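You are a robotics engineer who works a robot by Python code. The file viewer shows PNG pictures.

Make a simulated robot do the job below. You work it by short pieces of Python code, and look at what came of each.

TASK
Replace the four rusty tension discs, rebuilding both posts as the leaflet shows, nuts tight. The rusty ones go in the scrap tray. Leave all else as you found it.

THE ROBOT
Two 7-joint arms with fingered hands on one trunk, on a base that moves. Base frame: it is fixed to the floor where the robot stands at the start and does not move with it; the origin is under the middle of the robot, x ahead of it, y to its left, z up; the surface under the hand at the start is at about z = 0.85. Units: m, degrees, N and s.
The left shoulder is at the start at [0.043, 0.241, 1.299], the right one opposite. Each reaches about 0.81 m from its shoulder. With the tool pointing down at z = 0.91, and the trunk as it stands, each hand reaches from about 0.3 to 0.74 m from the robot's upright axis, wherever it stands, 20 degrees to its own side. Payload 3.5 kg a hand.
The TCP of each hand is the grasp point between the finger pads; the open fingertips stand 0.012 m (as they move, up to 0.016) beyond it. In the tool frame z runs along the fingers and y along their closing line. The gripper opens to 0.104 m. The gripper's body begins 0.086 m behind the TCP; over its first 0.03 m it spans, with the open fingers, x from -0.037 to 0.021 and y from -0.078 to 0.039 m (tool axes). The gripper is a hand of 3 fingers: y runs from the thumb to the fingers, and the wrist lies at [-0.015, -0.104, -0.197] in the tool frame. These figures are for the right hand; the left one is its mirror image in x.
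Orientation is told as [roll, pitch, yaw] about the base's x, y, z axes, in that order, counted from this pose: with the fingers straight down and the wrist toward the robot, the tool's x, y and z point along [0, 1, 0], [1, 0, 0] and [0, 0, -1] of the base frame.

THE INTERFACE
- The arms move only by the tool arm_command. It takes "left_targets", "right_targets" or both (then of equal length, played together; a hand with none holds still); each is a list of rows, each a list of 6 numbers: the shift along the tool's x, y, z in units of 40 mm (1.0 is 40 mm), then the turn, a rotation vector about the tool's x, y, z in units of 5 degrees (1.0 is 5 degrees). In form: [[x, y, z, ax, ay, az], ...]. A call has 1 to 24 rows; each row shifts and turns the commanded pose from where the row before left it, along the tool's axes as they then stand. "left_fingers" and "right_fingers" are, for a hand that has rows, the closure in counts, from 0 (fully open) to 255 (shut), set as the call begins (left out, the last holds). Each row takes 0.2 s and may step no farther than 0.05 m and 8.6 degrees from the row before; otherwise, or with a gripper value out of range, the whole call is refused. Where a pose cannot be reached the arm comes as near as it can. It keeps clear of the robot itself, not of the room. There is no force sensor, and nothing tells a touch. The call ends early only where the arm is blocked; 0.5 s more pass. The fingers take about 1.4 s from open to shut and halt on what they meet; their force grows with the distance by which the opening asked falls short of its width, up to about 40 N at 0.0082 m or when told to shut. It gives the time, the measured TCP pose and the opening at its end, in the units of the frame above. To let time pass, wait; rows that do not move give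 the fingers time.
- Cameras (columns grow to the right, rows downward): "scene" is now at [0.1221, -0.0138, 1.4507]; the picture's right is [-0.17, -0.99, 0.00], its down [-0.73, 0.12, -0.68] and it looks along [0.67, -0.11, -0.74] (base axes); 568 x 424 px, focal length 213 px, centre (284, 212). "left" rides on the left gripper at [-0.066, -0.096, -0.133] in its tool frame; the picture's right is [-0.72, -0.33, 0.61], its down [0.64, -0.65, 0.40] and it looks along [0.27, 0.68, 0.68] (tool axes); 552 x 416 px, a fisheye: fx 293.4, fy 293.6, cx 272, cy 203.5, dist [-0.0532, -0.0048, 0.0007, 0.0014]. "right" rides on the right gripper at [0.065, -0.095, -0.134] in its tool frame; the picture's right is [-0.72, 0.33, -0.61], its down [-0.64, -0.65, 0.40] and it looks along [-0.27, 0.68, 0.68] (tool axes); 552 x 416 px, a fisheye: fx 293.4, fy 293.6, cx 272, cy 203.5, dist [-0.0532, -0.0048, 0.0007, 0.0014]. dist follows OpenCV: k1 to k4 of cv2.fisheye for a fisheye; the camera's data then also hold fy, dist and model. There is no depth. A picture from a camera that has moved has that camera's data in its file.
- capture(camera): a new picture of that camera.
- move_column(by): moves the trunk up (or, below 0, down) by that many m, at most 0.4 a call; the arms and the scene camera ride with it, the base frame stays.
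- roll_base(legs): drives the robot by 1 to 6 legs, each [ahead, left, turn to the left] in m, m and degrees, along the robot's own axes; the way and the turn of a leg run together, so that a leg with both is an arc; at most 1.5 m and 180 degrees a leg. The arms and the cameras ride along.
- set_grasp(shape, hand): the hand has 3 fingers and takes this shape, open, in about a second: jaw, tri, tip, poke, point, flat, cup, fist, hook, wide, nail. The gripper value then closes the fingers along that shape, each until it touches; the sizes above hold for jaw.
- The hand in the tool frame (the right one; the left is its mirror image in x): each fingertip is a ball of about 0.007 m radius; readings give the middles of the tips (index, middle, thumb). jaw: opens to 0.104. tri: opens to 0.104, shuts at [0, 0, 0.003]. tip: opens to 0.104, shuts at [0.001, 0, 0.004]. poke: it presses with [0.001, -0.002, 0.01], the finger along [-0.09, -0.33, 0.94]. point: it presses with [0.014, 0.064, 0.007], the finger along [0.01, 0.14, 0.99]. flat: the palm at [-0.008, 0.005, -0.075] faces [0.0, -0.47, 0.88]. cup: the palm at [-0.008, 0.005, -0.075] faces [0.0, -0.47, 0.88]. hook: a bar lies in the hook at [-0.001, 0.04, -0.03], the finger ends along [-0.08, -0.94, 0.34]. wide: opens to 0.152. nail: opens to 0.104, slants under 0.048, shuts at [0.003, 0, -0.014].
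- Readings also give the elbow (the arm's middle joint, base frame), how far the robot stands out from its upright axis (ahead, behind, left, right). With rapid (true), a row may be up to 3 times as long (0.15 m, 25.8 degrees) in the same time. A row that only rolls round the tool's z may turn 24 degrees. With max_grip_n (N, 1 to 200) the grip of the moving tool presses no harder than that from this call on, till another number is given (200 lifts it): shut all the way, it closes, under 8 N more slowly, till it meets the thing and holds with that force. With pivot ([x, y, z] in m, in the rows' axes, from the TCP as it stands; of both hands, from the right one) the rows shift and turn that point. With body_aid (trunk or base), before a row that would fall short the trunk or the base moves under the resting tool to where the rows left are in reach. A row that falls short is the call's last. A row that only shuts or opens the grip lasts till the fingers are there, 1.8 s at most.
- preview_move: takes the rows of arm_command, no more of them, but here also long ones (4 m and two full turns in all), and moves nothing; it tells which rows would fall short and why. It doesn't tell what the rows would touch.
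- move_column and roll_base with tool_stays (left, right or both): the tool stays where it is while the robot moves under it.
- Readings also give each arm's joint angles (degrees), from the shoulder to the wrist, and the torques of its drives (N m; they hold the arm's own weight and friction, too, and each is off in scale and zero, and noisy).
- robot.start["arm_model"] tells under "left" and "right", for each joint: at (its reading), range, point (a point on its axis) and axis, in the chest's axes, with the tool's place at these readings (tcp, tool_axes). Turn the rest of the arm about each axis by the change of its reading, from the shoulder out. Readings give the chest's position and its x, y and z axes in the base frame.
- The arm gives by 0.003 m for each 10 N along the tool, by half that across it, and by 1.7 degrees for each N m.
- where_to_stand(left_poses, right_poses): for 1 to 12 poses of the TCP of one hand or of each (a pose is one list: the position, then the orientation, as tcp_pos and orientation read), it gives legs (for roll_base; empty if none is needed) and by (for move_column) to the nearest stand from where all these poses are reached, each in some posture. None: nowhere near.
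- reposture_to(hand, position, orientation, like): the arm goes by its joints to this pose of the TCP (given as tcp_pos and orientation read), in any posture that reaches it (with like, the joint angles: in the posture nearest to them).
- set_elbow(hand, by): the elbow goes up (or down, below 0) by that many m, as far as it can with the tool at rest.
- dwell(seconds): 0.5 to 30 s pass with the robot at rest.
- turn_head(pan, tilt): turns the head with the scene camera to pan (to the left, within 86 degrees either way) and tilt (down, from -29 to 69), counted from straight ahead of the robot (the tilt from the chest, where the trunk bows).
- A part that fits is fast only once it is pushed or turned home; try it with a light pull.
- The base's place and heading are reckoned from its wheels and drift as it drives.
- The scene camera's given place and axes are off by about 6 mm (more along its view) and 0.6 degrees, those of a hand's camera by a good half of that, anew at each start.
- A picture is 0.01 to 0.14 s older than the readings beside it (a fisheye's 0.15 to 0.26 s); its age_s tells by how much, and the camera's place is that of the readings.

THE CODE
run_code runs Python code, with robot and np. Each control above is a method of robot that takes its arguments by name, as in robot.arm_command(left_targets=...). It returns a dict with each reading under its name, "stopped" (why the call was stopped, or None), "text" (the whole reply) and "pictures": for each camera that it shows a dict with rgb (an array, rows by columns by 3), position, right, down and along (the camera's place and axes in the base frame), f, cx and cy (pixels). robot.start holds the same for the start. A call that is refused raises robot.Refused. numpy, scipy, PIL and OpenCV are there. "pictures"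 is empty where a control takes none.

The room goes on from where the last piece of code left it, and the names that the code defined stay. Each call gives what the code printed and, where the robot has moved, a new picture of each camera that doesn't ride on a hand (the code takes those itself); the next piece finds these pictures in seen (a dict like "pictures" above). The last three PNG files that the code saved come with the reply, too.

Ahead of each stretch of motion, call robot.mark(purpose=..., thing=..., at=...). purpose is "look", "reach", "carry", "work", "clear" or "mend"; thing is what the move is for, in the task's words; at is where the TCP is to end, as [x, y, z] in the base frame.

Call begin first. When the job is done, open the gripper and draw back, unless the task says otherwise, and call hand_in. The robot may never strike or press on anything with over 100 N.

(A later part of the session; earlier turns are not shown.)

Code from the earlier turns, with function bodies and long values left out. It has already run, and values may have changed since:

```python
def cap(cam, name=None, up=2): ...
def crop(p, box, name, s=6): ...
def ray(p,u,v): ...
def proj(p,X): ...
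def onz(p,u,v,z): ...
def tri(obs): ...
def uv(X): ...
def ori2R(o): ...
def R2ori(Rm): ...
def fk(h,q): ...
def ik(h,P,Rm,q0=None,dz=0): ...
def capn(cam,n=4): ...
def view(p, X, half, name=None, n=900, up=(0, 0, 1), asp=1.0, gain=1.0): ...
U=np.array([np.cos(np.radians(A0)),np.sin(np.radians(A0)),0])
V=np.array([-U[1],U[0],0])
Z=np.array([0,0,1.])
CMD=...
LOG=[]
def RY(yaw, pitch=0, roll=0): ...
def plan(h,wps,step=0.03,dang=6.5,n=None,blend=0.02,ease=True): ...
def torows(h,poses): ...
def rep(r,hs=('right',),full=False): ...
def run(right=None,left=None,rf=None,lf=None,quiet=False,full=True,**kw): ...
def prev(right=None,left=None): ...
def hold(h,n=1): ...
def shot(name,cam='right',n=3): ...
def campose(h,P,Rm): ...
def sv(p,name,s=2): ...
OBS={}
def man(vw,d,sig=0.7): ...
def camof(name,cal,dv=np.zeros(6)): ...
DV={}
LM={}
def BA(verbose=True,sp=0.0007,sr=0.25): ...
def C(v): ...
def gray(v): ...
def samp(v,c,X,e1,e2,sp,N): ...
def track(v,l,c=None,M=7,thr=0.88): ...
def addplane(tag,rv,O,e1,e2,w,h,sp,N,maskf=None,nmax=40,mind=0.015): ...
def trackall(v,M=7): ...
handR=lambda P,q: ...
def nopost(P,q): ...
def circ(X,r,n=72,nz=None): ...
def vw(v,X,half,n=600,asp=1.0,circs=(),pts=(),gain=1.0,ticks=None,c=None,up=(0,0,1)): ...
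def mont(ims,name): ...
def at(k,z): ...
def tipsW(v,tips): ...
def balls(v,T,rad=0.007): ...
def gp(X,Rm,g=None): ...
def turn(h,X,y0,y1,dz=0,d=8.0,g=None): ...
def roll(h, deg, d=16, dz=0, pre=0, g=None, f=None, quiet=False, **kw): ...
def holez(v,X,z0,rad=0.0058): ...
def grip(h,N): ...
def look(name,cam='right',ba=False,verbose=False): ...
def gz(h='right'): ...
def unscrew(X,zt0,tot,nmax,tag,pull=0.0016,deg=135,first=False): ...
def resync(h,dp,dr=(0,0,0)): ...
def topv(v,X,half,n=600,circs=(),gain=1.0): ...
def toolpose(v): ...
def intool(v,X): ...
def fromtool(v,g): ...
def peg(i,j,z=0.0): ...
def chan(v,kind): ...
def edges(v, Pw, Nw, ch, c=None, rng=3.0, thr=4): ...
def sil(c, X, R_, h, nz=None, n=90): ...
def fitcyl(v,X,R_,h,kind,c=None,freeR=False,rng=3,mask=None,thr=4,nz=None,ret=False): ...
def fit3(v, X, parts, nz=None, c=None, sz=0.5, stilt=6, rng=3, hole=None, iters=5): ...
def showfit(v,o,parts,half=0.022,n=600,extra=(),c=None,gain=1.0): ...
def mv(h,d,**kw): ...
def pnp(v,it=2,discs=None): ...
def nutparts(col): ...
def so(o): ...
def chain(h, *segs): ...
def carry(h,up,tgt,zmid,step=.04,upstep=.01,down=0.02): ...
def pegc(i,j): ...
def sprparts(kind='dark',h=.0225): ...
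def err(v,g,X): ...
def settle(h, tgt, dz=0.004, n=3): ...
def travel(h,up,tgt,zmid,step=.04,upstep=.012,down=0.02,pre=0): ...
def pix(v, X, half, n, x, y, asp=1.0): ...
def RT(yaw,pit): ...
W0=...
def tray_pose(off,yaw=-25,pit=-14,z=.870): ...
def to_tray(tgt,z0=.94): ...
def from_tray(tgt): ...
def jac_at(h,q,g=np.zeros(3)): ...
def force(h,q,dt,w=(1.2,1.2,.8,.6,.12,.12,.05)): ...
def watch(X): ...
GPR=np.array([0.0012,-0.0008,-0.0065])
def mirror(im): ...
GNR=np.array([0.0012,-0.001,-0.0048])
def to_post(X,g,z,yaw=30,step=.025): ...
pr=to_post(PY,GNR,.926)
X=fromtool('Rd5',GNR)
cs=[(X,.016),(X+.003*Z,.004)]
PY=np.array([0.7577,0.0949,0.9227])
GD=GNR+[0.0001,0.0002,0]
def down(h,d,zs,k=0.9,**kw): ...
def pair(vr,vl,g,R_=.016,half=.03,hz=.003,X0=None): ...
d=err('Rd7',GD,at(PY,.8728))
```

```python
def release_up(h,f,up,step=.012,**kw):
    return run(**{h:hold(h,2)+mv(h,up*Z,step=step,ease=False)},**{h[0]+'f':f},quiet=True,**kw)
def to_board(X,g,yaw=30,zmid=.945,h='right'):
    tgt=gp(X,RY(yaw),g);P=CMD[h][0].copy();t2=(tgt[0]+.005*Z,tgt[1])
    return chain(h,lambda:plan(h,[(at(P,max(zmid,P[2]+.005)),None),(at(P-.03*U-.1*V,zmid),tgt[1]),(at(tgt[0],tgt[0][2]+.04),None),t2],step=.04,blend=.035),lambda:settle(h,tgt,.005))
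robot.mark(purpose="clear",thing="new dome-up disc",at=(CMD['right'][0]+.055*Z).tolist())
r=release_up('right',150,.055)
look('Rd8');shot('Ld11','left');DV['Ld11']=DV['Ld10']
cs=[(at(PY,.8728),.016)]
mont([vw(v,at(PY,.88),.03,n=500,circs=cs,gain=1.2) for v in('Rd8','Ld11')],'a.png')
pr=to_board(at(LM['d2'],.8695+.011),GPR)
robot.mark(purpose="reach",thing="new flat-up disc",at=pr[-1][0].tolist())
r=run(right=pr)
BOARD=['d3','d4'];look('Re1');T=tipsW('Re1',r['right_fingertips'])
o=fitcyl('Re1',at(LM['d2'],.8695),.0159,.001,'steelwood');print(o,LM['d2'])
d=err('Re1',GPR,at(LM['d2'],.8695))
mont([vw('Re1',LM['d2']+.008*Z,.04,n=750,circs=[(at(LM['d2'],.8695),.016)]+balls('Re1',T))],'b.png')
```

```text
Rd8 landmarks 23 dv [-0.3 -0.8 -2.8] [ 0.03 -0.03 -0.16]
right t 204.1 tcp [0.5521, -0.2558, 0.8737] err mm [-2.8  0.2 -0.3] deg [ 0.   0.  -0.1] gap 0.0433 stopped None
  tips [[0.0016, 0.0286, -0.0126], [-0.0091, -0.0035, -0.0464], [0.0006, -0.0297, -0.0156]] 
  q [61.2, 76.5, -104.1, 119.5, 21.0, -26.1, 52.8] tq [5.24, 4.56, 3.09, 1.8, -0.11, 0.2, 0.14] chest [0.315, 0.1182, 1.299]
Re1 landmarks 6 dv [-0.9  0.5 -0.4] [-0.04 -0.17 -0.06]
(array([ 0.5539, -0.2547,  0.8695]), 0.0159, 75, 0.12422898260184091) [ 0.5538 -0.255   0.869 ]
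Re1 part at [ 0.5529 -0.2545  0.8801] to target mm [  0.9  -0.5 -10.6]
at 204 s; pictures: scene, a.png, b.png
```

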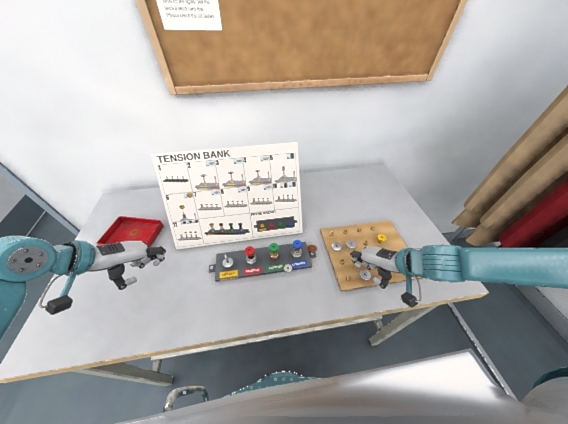

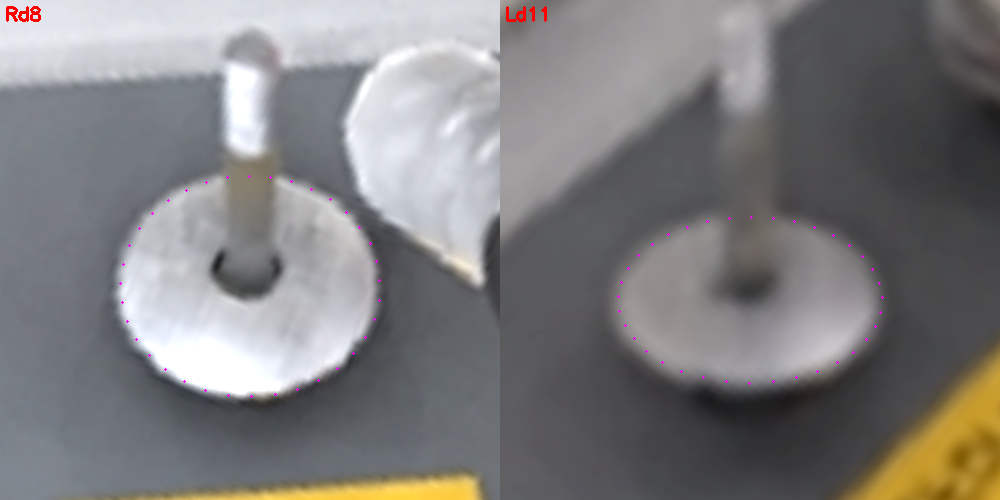

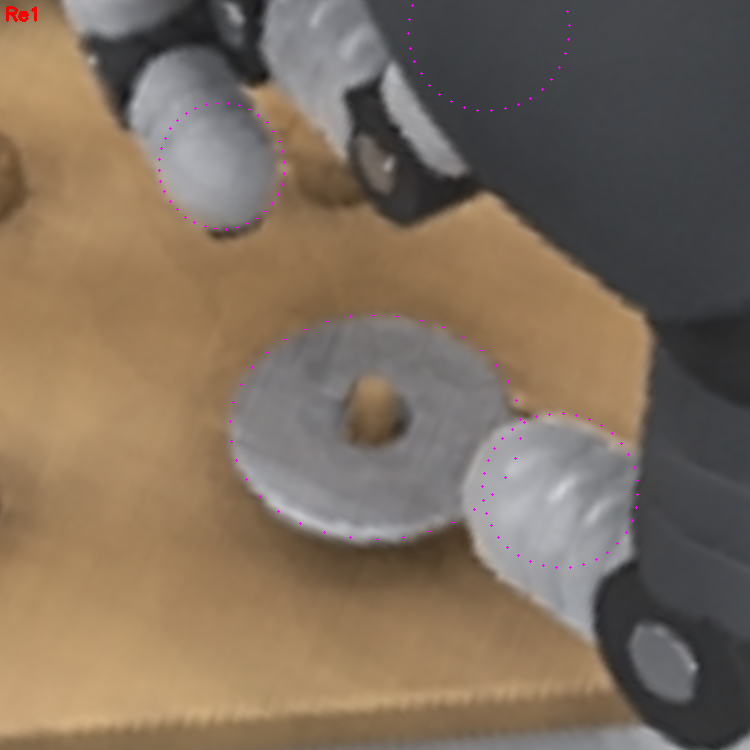

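```python
GPR=np.array([0.0015,-0.0010,-0.0062])
def go_down(h,v,g,X,k=.8,**kw):
    d=err(v,g,X);P,Rm=CMD[h];dd=np.array([d[0],d[1],0])*k
    fs=((.6,.1),(1,.4),(1,.7),(1,.9),(1,1)) if abs(d[2])>.006 else ((.6,.4),(1,.85),(1,1))
    return run(**{h:[(P+dd*a+d[2]*f*Z,Rm) for a,f in fs]},**kw)
r=go_down('right','Re1',GPR,at(LM['d2'],.8695),quiet=True)
look('Re2');d=err('Re2',GPR,at(LM['d2'],.8695))
if np.abs(d).max()<0.0013:
    robot.mark(purpose="carry",thing="new flat-up disc",at=(CMD['right'][0]+.012*Z).tolist())
    r=run(right=hold('right',2),rf=255,max_grip_n=3)
    look('Re3')
    r=run(right=mv('right',.006*Z,n=2),max_grip_n=3)
    look('Re4')
    mont([vw(v,fromtool(v,GNR)+.003*Z,.03,n=500,circs=[(fromtool(v,GNR),.016)]) for v in('Re3','Re4','Rd4')],'a.png')
```

```text
Re1 part at [ 0.5527 -0.2543  0.8798] to target mm [  1.2  -0.7 -10.3]
Re2 landmarks 5 dv [0.6 0.5 1.1] [-0.04 -0.05 -0.07]
Re2 part at [ 0.5551 -0.2549  0.871 ] to target mm [-1.3 -0.1 -1.5]
at 205 s; pictures: scene
```

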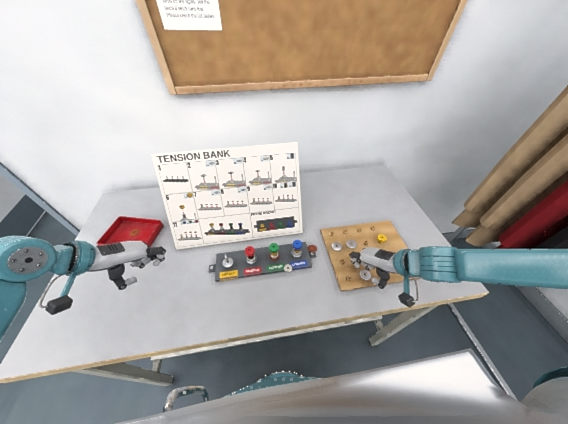

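```python
print(LOG[-1][1]['right_tcp_pos'],LOG[-1][0]['right'][0],[k[1] for k in OBS if k[0]=='Re2'])
BOARD=['d2','d3','d4'];LM['d2'][2]=.8693;print(pnp('Re2'),DV['Re2']);d=err('Re2',GPR,at(LM['d2'],.8695))
mont([vw(v,fromtool(v,GPR),.04,n=750,circs=[(fromtool(v,GPR),.016)]) for v in('Re2','Rd2')],'a.png')
```

```text
[0.5538, -0.2568, 0.865] [ 0.5558 -0.2566  0.8637] ['pl1', 'pl3', 'pl4', 'pl7', 'pl9']
6 [ 0.0005  0.0005  0.0011 -0.0008 -0.0013 -0.0016]
Re2 part at [ 0.555  -0.2549  0.871 ] to target mm [-1.2 -0.1 -1.5]
at 205 s; pictures: a.png
```

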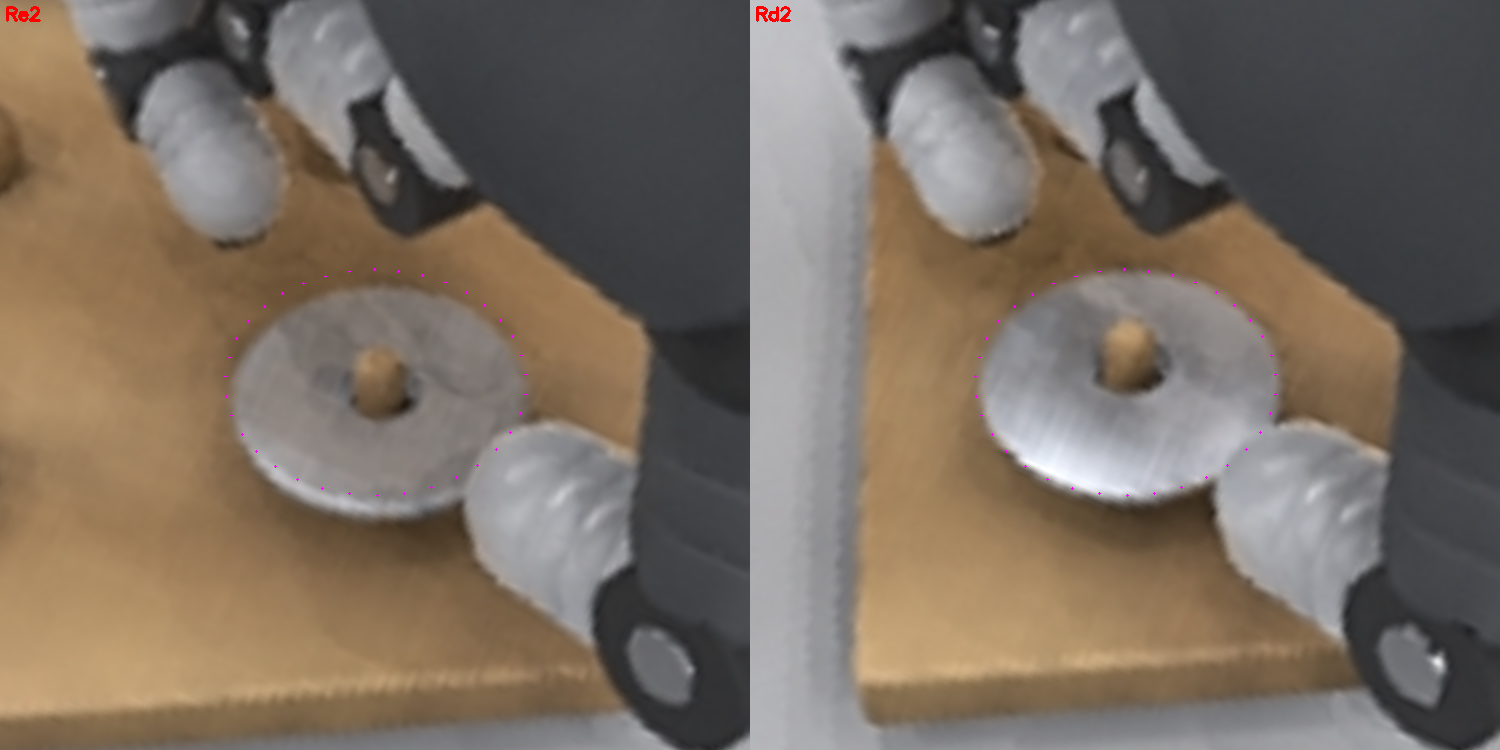

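```python
r=run(right=mv('right',d*[.8,.8,.9],n=1),quiet=True)
look('Re2');d=err('Re2',GPR,at(LM['d2'],.8695));BOARD=['d3','d4']
if np.abs(d).max()<0.0012:
    robot.mark(purpose="carry",thing="new flat-up disc",at=(CMD['right'][0]+.012*Z).tolist())
    r=run(right=hold('right',2),rf=255,max_grip_n=3)
    look('Re3')
    r=run(right=mv('right',.006*Z,n=2),max_grip_n=3)
    look('Re4')
    mont([vw(v,fromtool(v,GNR)+.003*Z,.03,n=500,circs=[(fromtool(v,GNR),.016)]) for v in('Re3','Re4','Rd4')],'a.png')
```

```text
Re2 landmarks 6 dv [1.  0.4 1.7] [-0.05 -0.05 -0.11]
Re2 part at [ 0.5546 -0.255   0.8703] to target mm [-0.7  0.  -0.8]
right t 207.3 tcp [0.5544, -0.2568, 0.8634] err mm [-0.5 -0.1  1.1] deg [-0.1 -0.  -0.1] gap 0.0243 stopped None
  tips [[0.0023, 0.019, -0.0132], [-0.0091, -0.0046, -0.051], [0.0018, -0.0221, -0.0138]] 
  q [59.6, 75.2, -103.5, 117.6, 19.3, -25.3, 54.2] tq [6.11, 5.19, 2.07, 2.05, 0.03, 0.13, 0.04] chest [0.3148, 0.1183, 1.299]
Re3 landmarks 5 dv [0.5 0.7 0.9] [-0.03 -0.04 -0.08]
right t 208.0 tcp [0.5511, -0.2575, 0.868] err mm [-3.8 -0.8 -0.3] deg [-0.1 -0.  -0.1] gap 0.0235 stopped None
  tips [[0.0018, 0.0189, -0.0119], [-0.0086, -0.0045, -0.0525], [0.0018, -0.0221, -0.0138]] 
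  q [60.1, 75.9, -103.6, 118.4, 20.1, -25.5, 53.4] tq [6.23, 5.5, 2.29, 2.46, 0.13, 0.16, 0.04] chest [0.3152, 0.1182, 1.2989]
Re4 landmarks 6 dv [-0.9  0.1 -1.8] [-0.15 -0.14 -0.02]
at 208 s; pictures: scene, a.png
```

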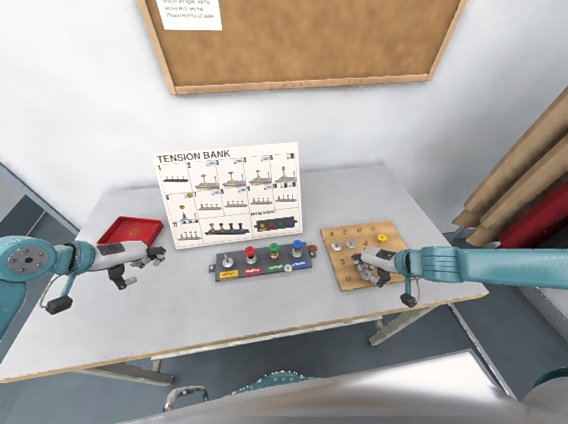

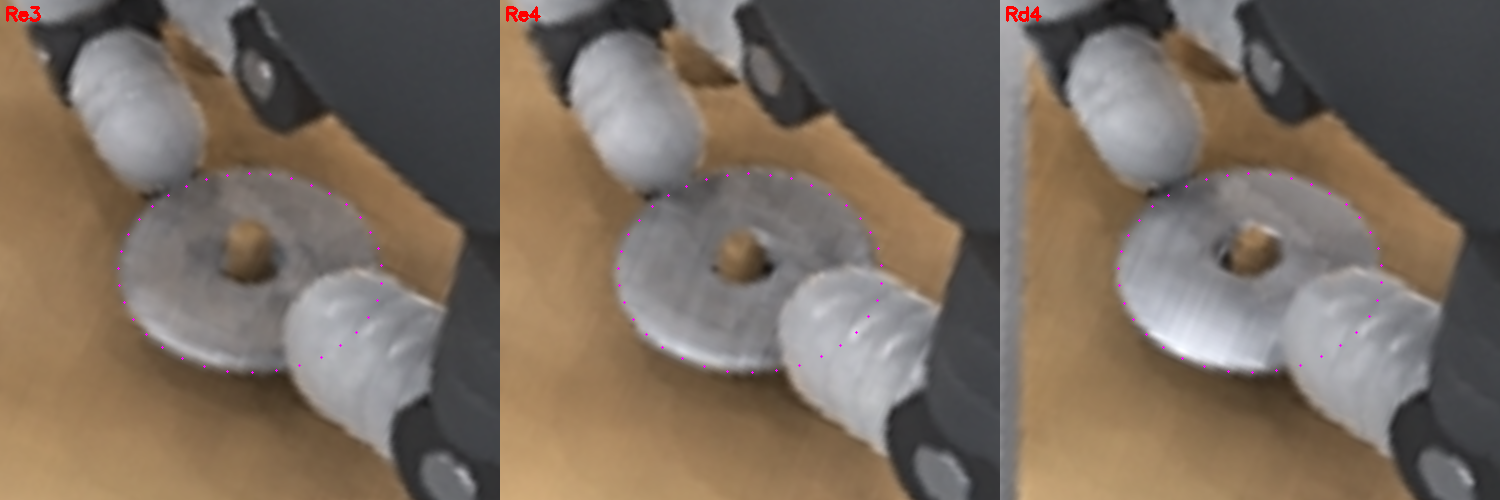

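```python
OFFY=np.array([0.0003,0.0012,0])
pr=to_post(PY+OFFY,GD,.9275)
robot.mark(purpose="carry",thing="new flat-up disc",at=pr[-1][0].tolist())
r=run(right=pr,max_grip_n=3)
look('Re5');look('Le5','left')
d=err('Re5',GD,at(PY,.9275));mont(pair('Re5','Le5',GD,hz=.0005),'a.png')
```

```text
right t 213.8 tcp [0.7574, 0.0953, 0.9218] err mm [-1.7  0.3 -0.9] deg [-0.1 -0.  -0.1] gap 0.0234 stopped None
  tips [[0.0018, 0.0189, -0.0119], [-0.0086, -0.0045, -0.0525], [0.0018, -0.0221, -0.0138]] 
  q [67.6, 4.8, -92.8, 85.8, 31.6, -63.6, 63.1] tq [11.92, -2.46, 3.79, 2.04, -0.36, 0.2, 0.06] chest [0.314, 0.1172, 1.2995]
Re5 landmarks 23 dv [-0.6 -0.7 -0.1] [-0.01  0.   -0.15]
Le5 landmarks 35 dv [ 2.1  1.8 -0.5] [ 0.19 -0.01  0.08]
Re5 part at [0.7574 0.0954 0.9274] to target mm [ 0.3 -0.5  0.1]
at 214 s; pictures: scene, a.png
```

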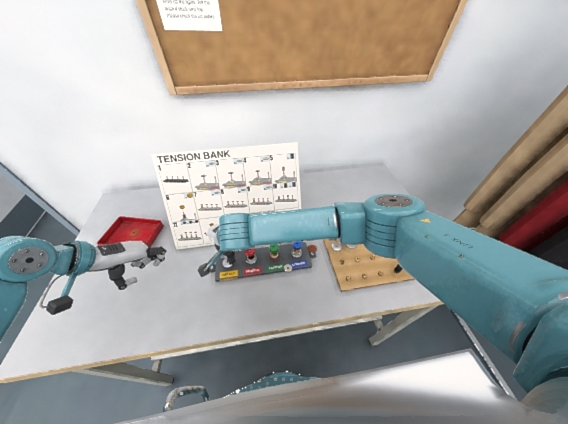

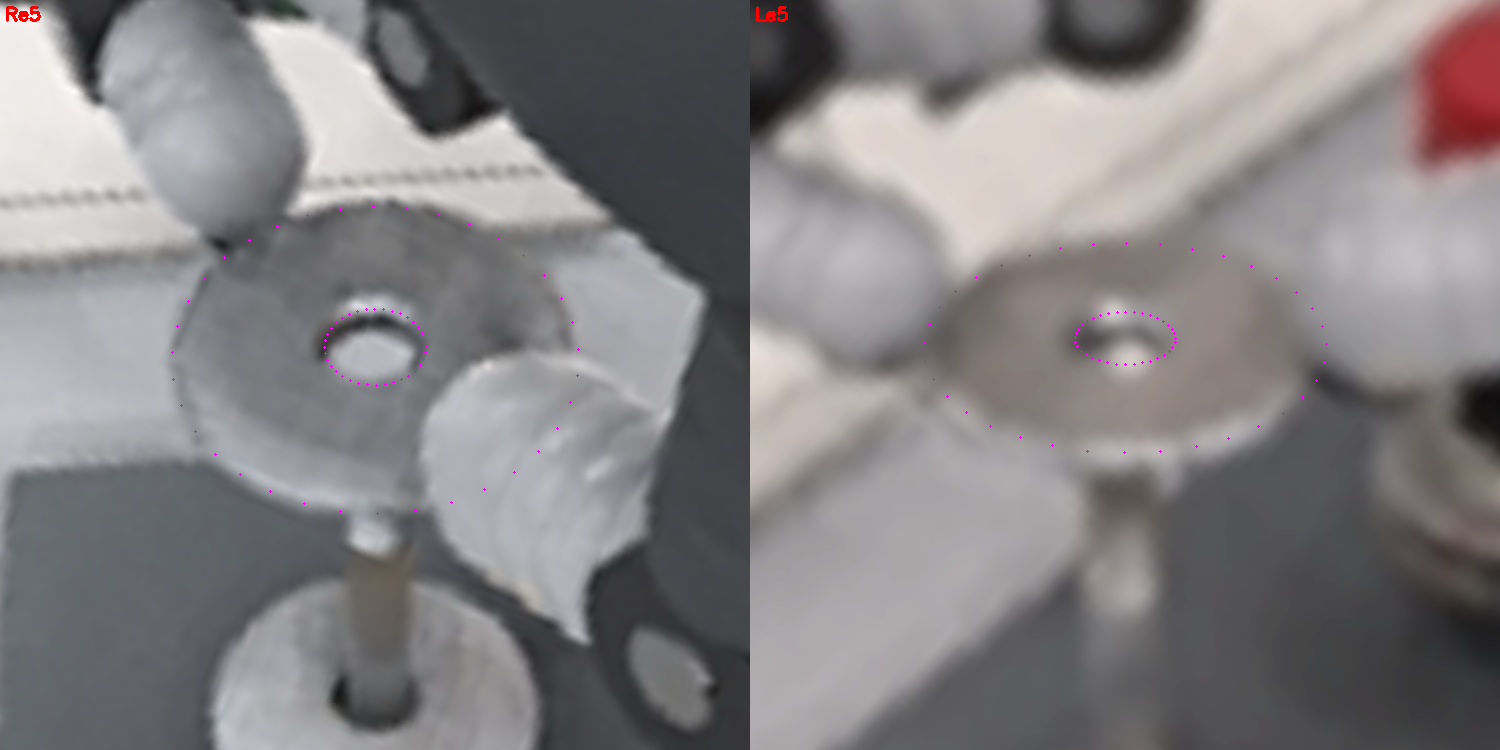

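```python
r=down('right',[-.0004,-.0002],[.001,.004,.007,.010,.013,.016],max_grip_n=3)
look('Re6');d=err('Re6',GD+[.0004,0,0],at(PY,.8792))
mont([vw('Re6',fromtool('Re6',GD),.03,n=500,circs=[(fromtool('Re6',GD),.016)])],'b.png')
if r['right_finger_gap']>.021 and DV['Re6'][2]<.0022:
    D_=-d[2]-.0012
    r=down('right',d,list(D_*np.array([.06,.25,.5,.75,.92,1])),k=.8,max_grip_n=3)
    look('Re7');look('Le7','left')
    d=err('Re7',GD,at(PY,.8792));mont(pair('Re7','Le7',GD,hz=.0005),'a.png')
```

```text
right t 215.3 tcp [0.7572, 0.0933, 0.907] err mm [-1.5 -1.6  0.3] deg [-0.   0.1 -0.1] gap 0.0234 stopped None
  tips [[0.0018, 0.0189, -0.0119], [-0.0086, -0.0045, -0.0525], [0.0018, -0.0221, -0.0138]] 
  q [65.9, 4.4, -93.4, 83.8, 30.0, -61.8, 63.1] tq [11.94, -2.4, 3.88, 2.11, -0.35, 0.19, 0.14] chest [0.3141, 0.1172, 1.2995]
Re6 landmarks 25 dv [-0.7 -1.4  0.7] [-0.02 -0.01 -0.14]
Re6 part at [0.7568 0.0949 0.9122] to target mm [  0.9   0.  -33. ]
right t 217.0 tcp [0.7588, 0.0935, 0.8759] err mm [-0.6 -1.4  1. ] deg [-0.1 -0.  -0.1] gap 0.0234 stopped None
  tips [[0.0018, 0.0189, -0.0119], [-0.0086, -0.0045, -0.0525], [0.0018, -0.0221, -0.0138]] 
  q [62.7, 3.3, -94.5, 78.8, 27.2, -57.8, 62.9] tq [11.78, -2.07, 3.64, 2.62, -0.33, 0.25, 0.09] chest [0.3141, 0.1172, 1.2995]
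Re7 landmarks 24 dv [-0.4 -1.3 -0.4] [-0.05 -0.03 -0.1 ]
Le7 landmarks 38 dv [ 2.3  1.7 -0.7] [ 0.16 -0.03  0.06]
Re7 part at [0.7579 0.0946 0.8793] to target mm [-0.2  0.3 -0.1]
at 217 s; pictures: scene, b.png, a.png
```

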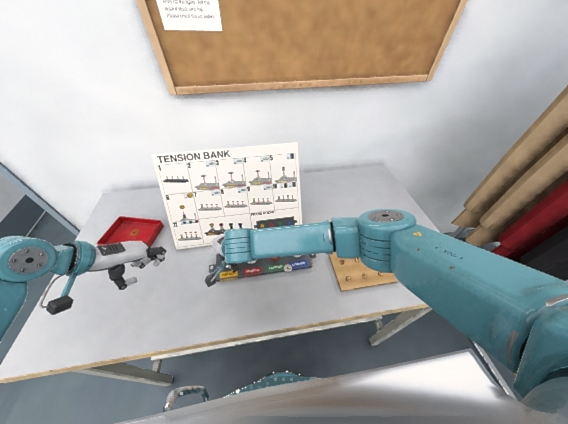

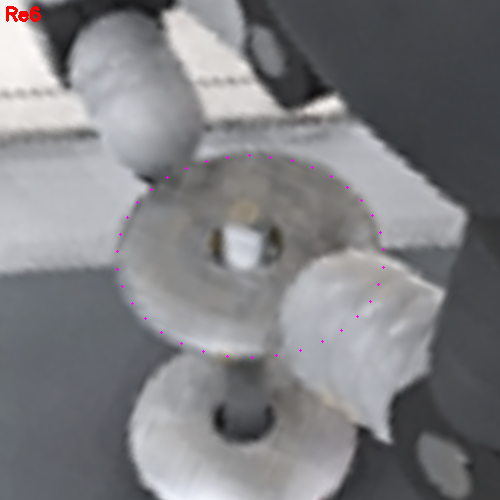

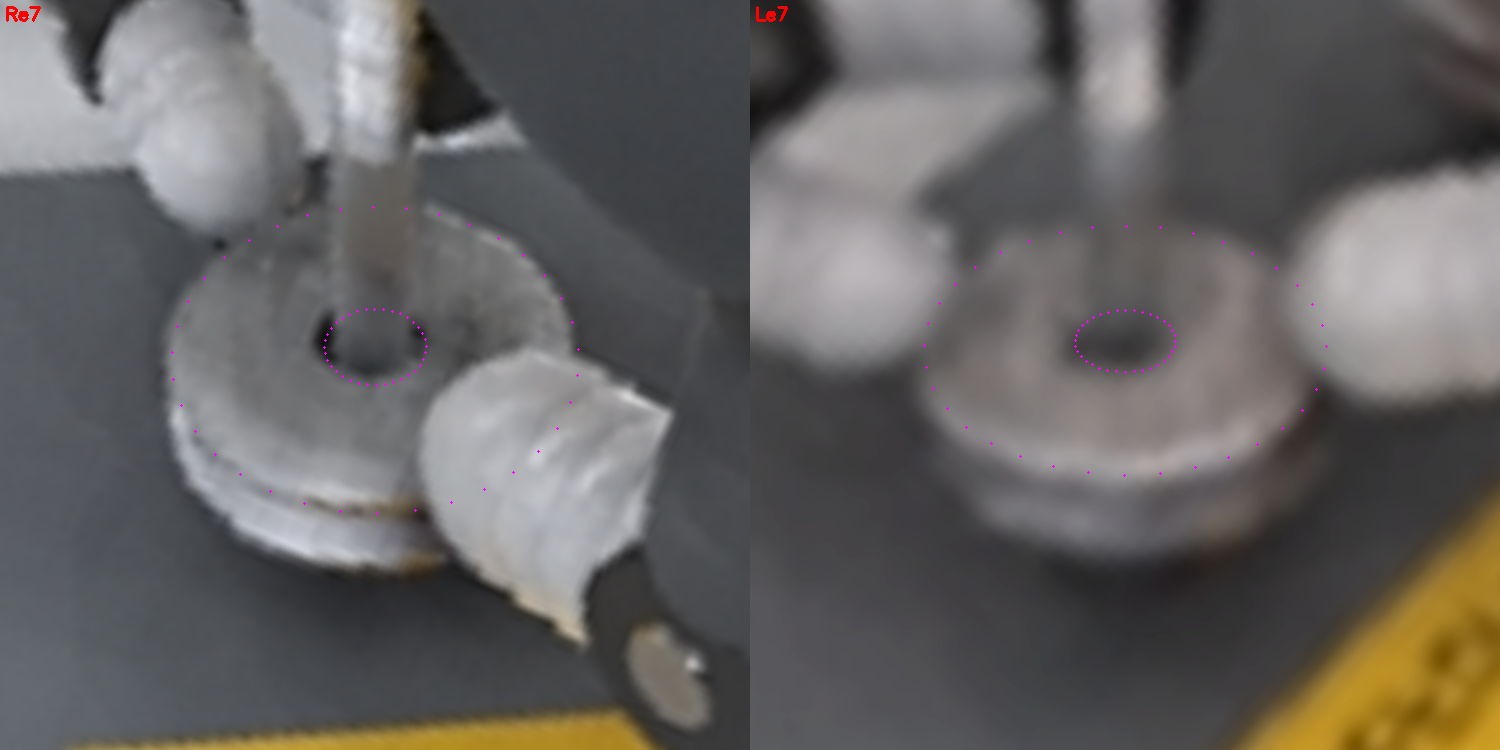

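```python
robot.mark(purpose="clear",thing="new flat-up disc",at=(CMD['right'][0]+.05*Z).tolist())
r=release_up('right',150,.05)
look('Re8');shot('Le8','left');DV['Le8']=DV['Le7']
cs=[(at(PY,.8728),.016),(at(PY,.8795),.016)]
mont([vw(v,at(PY,.88),.03,n=500,circs=cs,gain=1.2) for v in('Re8','Le8')],'a.png')
GWP=np.array([0.002,-0.0022,-0.0087])
tgt=gp(at(W0,.864+.02),RY(8),GWP);P=CMD['right'][0].copy()
pr=chain('right',lambda:plan('right',[(at(P,.94),None),(at(tgt[0]-.02*U,.94),tgt[1]),(at(tgt[0]-.004*U,.90),None),(tgt[0]+.005*Z,None)],step=.03,blend=.025),lambda:settle('right',tgt,.005))
robot.mark(purpose="mend",thing="dropped white washer",at=tgt[0].tolist())
r=run(right=pr,rf=168)
look('Rw6');look('Lw6','left');T=tipsW('Rw6',r['right_fingertips'])
cs=[(W0,.012),(W0,.004)]
mont([vw('Rw6',W0+.02*Z,.055,n=750,circs=cs+balls('Rw6',T)),vw('Lw6',W0+.03*Z,.07,n=750,circs=cs,gain=1.2)],'b.png')
d=err('Rw6',GWP,W0)
```

```text
Re8 landmarks 23 dv [-0.4 -1.1 -2.5] [ 0.02 -0.03 -0.13]
right t 222.7 tcp [0.6725, -0.0671, 0.8758] err mm [ 0.6 -2.2  0.5] deg [ 0.1 -0.1  0. ] gap 0.0359 stopped None
  tips [[0.0024, 0.0252, -0.0139], [-0.0095, -0.0043, -0.0469], [0.0012, -0.0245, -0.0151]] 
  q [58.5, 32.0, -95.3, 110.6, 15.3, -73.0, 85.3] tq [9.81, 1.38, 3.37, 3.04, -0.47, 0.03, 0.1] chest [0.3137, 0.1176, 1.2999]
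Rw6 landmarks 21 dv [ 1.   0.5 -0.1] [ 0.16 -0.18  0.11]
Lw6 landmarks 42 dv [ 2.2  1.8 -0.6] [ 0.18 -0.02  0.06]
Rw6 part at [ 0.671  -0.0622  0.8839] to target mm [ -1.   -0.5 -19.9]
at 223 s; pictures: scene, a.png, b.png
```

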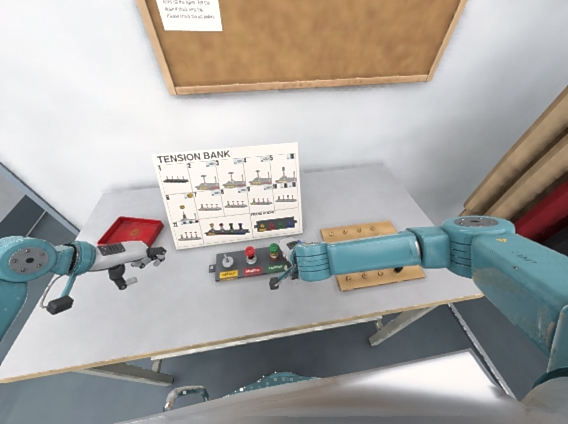

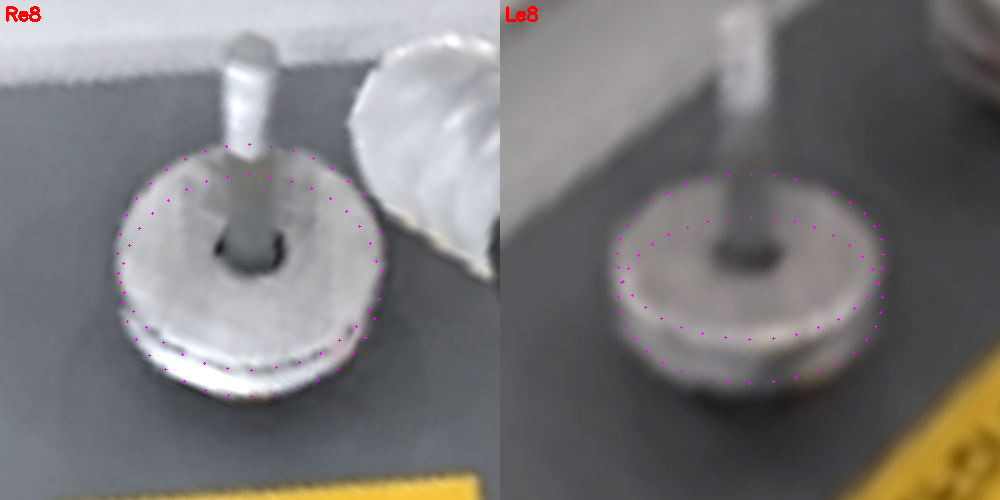

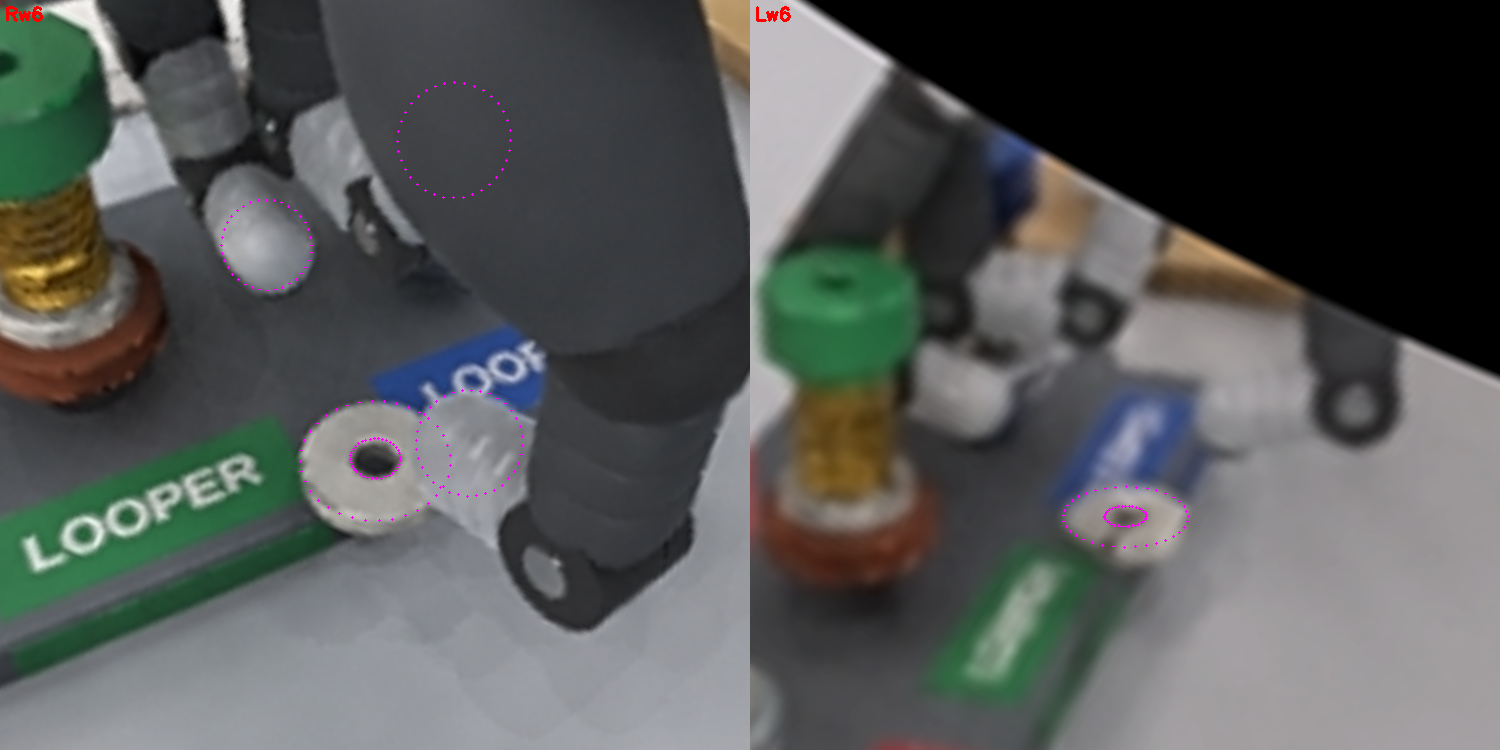

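```python
r=go_down('right','Rw6',GWP,W0,k=.8)
look('Rw7');look('Lw7','left');d=err('Rw7',GWP,W0)
mont([vw('Rw7',W0+.004*Z,.035,n=750,circs=cs),vw('Lw7',W0+.005*Z,.04,n=750,circs=cs,gain=1.2)],'b.png')
```

```text
Rw6 part at [ 0.671  -0.0622  0.8839] to target mm [ -1.   -0.5 -19.9]
right t 224.0 tcp [0.6707, -0.0656, 0.8556] err mm [-0.4 -0.3  0.2] deg [ 0.1 -0.1  0. ] gap 0.0359 stopped None
  tips [[0.0024, 0.0252, -0.0139], [-0.0095, -0.0043, -0.0469], [0.0012, -0.0245, -0.0151]] 
  q [56.3, 31.4, -95.9, 107.9, 12.8, -70.8, 85.8] tq [9.7, 0.6, 3.31, 2.75, -0.46, -0.03, 0.1] chest [0.3136, 0.1175, 1.2999]
Rw7 landmarks 20 dv [-0.9 -0.2  0.9] [ 0.08 -0.17  0.11]
Lw7 landmarks 40 dv [ 2.1  1.8 -0.7] [ 0.15 -0.03  0.1 ]
Rw7 part at [ 0.6682 -0.0633  0.865 ] to target mm [ 1.8  0.6 -1.1]
at 224 s; pictures: scene, b.png
```

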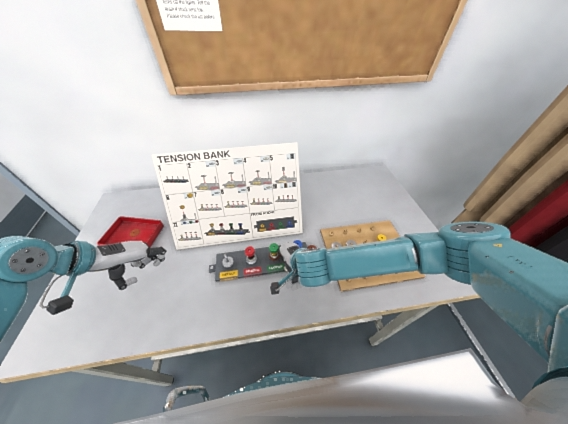

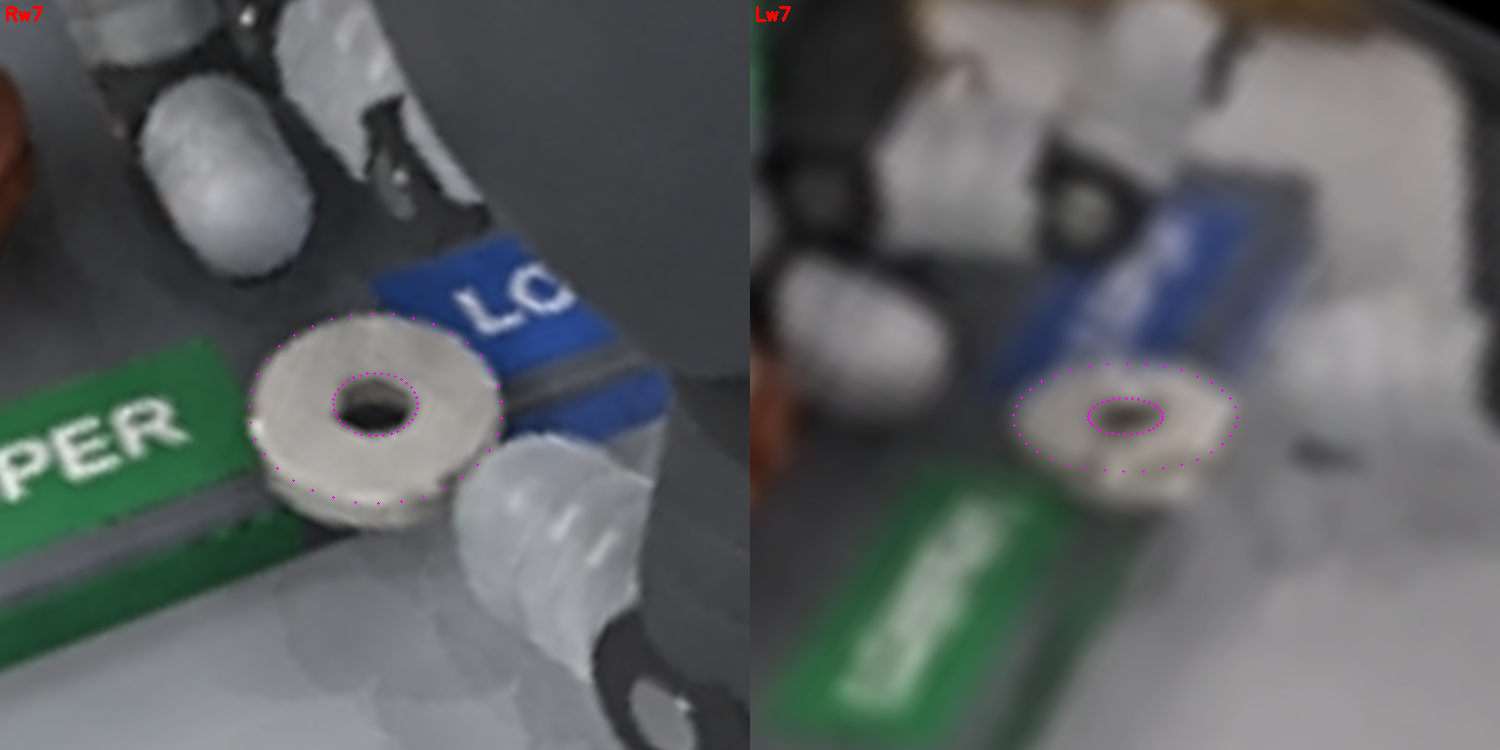

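```python
r=run(right=mv('right',[.0014,.0005,-.0017],n=2))
look('Rw8');d=err('Rw8',GWP,W0)
r=run(right=hold('right',2),rf=255,max_grip_n=3.5)
look('Rw9');look('Lw9','left')
r=run(right=mv('right',.009*Z,n=3),max_grip_n=3.5)
look('Rw10');look('Lw10','left')
GWN=np.array([0.002,-0.0012,-0.008])
mont([vw(v,fromtool(v,GWN),.028,n=500,circs=[(fromtool(v,GWN),.012)]) for v in('Rw8','Rw9','Rw10')],'a.png')
mont([vw(vl,fromtool(v,GWN),.03,n=600,circs=[(fromtool(v,GWN),.012)],gain=1.2) for v,vl in(('Rw9','Lw9'),('Rw10','Lw10'))],'b.png')
```

```text
right t 224.8 tcp [0.672, -0.0662, 0.855] err mm [-0.5 -1.4  1.3] deg [ 0.1 -0.2  0. ] gap 0.0354 stopped None
  tips [[0.0024, 0.0252, -0.0139], [-0.0095, -0.0043, -0.0469], [0.0012, -0.0245, -0.0151]] 
  q [56.2, 31.1, -95.8, 107.4, 12.7, -70.6, 85.8] tq [8.6, 0.75, 2.56, 2.31, -0.17, 0.14, 0.06] chest [0.3135, 0.1175, 1.3]
Rw8 landmarks 19 dv [-0.6  0.1  0.9] [ 0.1  -0.24  0.08]
Rw8 part at [ 0.6699 -0.0624  0.8633] to target mm [ 0.1 -0.2  0.6]
right t 226.3 tcp [0.6715, -0.0658, 0.8552] err mm [-1.  -1.   1.5] deg [ 0.2 -0.2  0.1] gap 0.0191 stopped None
  tips [[0.003, 0.0167, -0.0148], [-0.0087, -0.0032, -0.0509], [0.0022, -0.0177, -0.015]] 
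  q [56.2, 31.1, -95.8, 107.4, 12.9, -70.6, 85.7] tq [8.86, 1.36, 2.11, 2.39, -0.03, -0.08, 0.01] chest [0.3133, 0.1176, 1.3]
Rw9 landmarks 19 dv [-0.5  0.4  1.1] [ 0.13 -0.24  0.09]
Lw9 landmarks 41 dv [ 2.1  1.8 -0.7] [ 0.14 -0.02  0.07]
right t 227.3 tcp [0.6719, -0.0643, 0.8633] err mm [-0.6  0.5  0.6] deg [ 0.1 -0.1  0. ] gap 0.0182 stopped None
  tips [[0.0017, 0.0164, -0.0129], [-0.0092, -0.0029, -0.0541], [0.0022, -0.0177, -0.015]] 
  q [56.8, 31.5, -95.3, 108.9, 13.7, -71.8, 85.3] tq [10.35, 1.21, 3.3, 2.77, -0.33, -0.11, 0.01] chest [0.3136, 0.1175, 1.2999]
Rw10 landmarks 20 dv [-1.2  0.7 -1.1] [ 0.2  -0.17  0.14]
Lw10 landmarks 41 dv [ 2.1  1.7 -0.6] [ 0.16 -0.04  0.1 ]
at 227 s; pictures: scene, a.png, b.png
```

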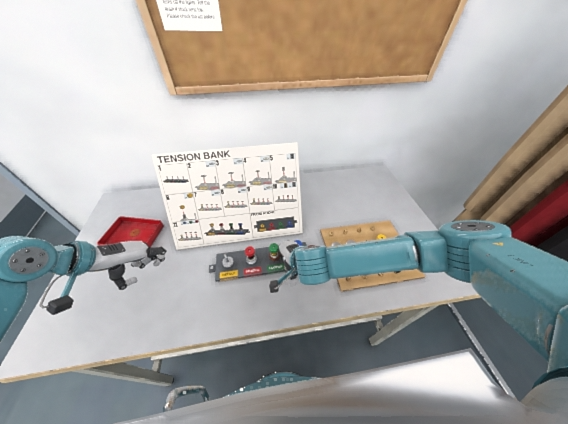

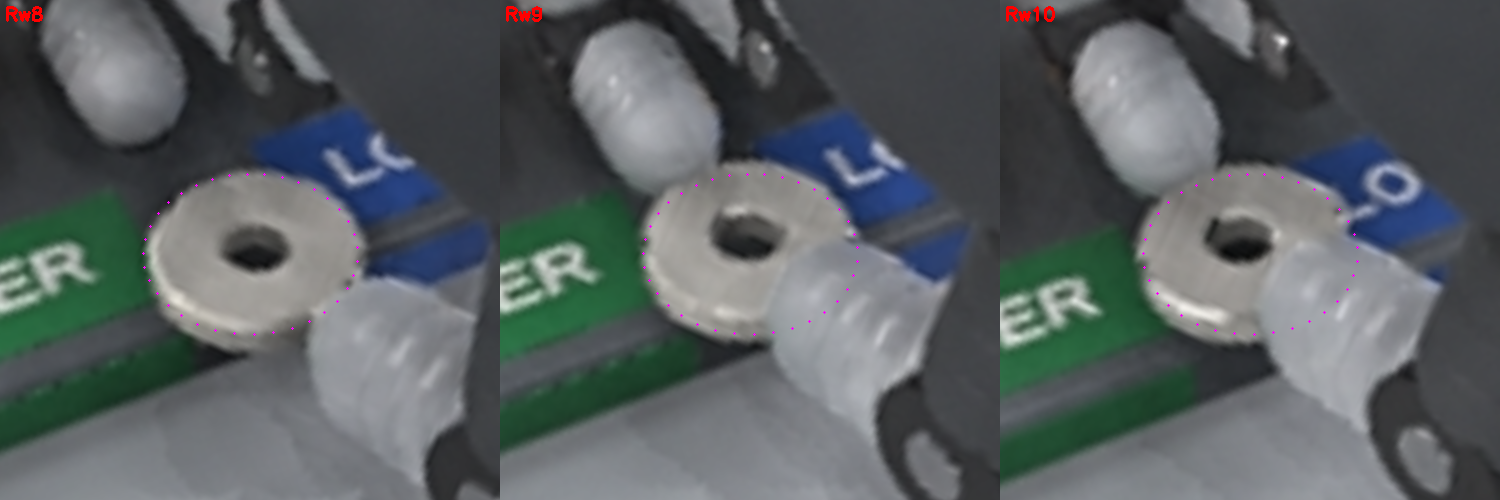

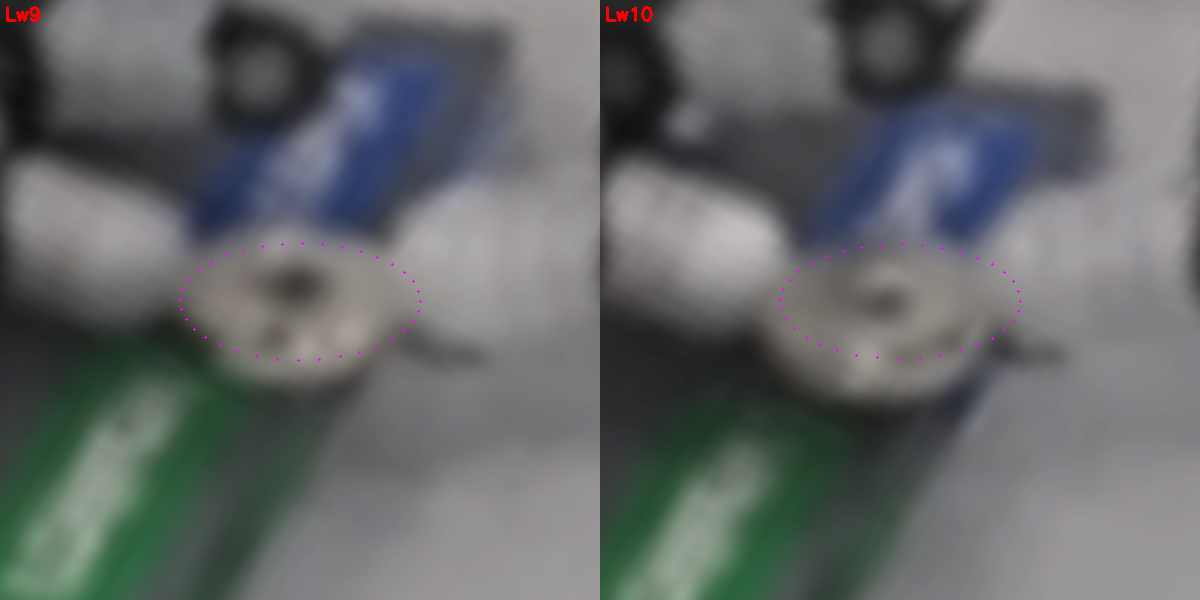

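```python
r=robot.dwell(seconds=3);rep(r,['right'],True)
look('Rw11');look('Lw11','left')
mont([vw(v,fromtool(v,GWN),.024,n=500,circs=[(fromtool(v,GWN),.012)]) for v in('Rw10','Rw11')]+[vw('Lw11',fromtool('Rw11',GWN),.024,n=500,circs=[(fromtool('Rw11',GWN),.012)],gain=1.3)],'a.png')
```

```text
right t 230.3 tcp [0.6721, -0.0644, 0.8633] err mm [-0.4  0.4  0.6] deg [ 0.1 -0.1  0. ] gap 0.0177 stopped None
  tips [[0.0026, 0.0158, -0.0148], [-0.0092, -0.0029, -0.0541], [0.0023, -0.0181, -0.0139]] 
  q [56.8, 31.5, -95.3, 108.8, 13.7, -71.8, 85.3] tq [9.88, 0.72, 3.1, 3.07, -0.37, -0.07, 0.08] chest [0.3137, 0.1175, 1.2999]
Rw11 landmarks 20 dv [-0.8  0.4  0.4] [ 0.14 -0.2   0.11]
Lw11 landmarks 41 dv [ 2.2  1.8 -0.6] [ 0.16 -0.02  0.08]
at 230 s; pictures: scene, a.png
```

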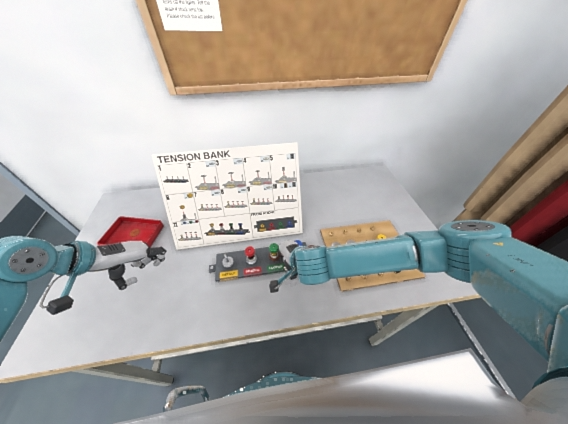

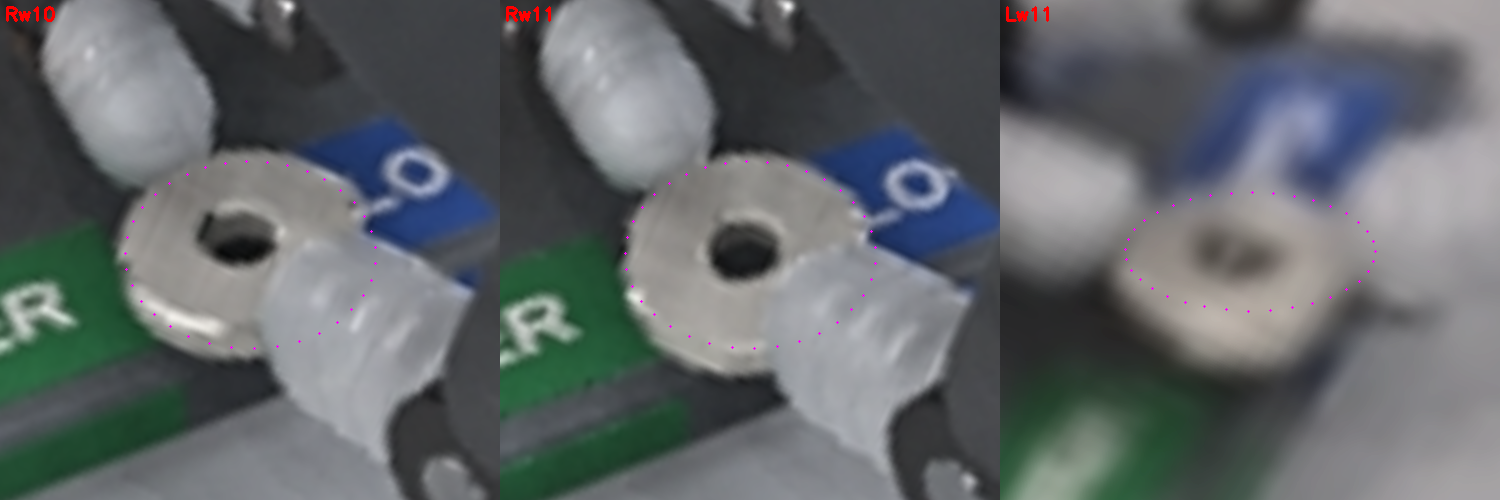

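```python
r=robot.dwell(seconds=1.5);rep(r,['right'],True)
look('Rw12');look('Lw12','left')
mont([vw(v,fromtool(v,GWN),.024,n=500,circs=[(fromtool(v,GWN),.012)]) for v in('Rw11','Rw12')]+[vw('Lw12',fromtool('Rw12',GWN),.024,n=500,circs=[(fromtool('Rw12',GWN),.012)],gain=1.3)],'a.png')
```

```text
right t 231.8 tcp [0.6721, -0.0644, 0.8633] err mm [-0.4  0.4  0.6] deg [ 0.1 -0.1  0. ] gap 0.0177 stopped None
  tips [[0.0026, 0.0158, -0.0148], [-0.0092, -0.0029, -0.0541], [0.0023, -0.0181, -0.0139]] 
  q [56.8, 31.5, -95.3, 108.8, 13.7, -71.8, 85.3] tq [9.96, 0.86, 3.18, 2.89, -0.41, -0.05, 0.05] chest [0.3137, 0.1175, 1.2999]
Rw12 landmarks 20 dv [-0.8  0.5  0.4] [ 0.13 -0.19  0.11]
Lw12 landmarks 41 dv [ 2.1  1.8 -0.6] [ 0.16 -0.01  0.08]
at 232 s; pictures: scene, a.png
```

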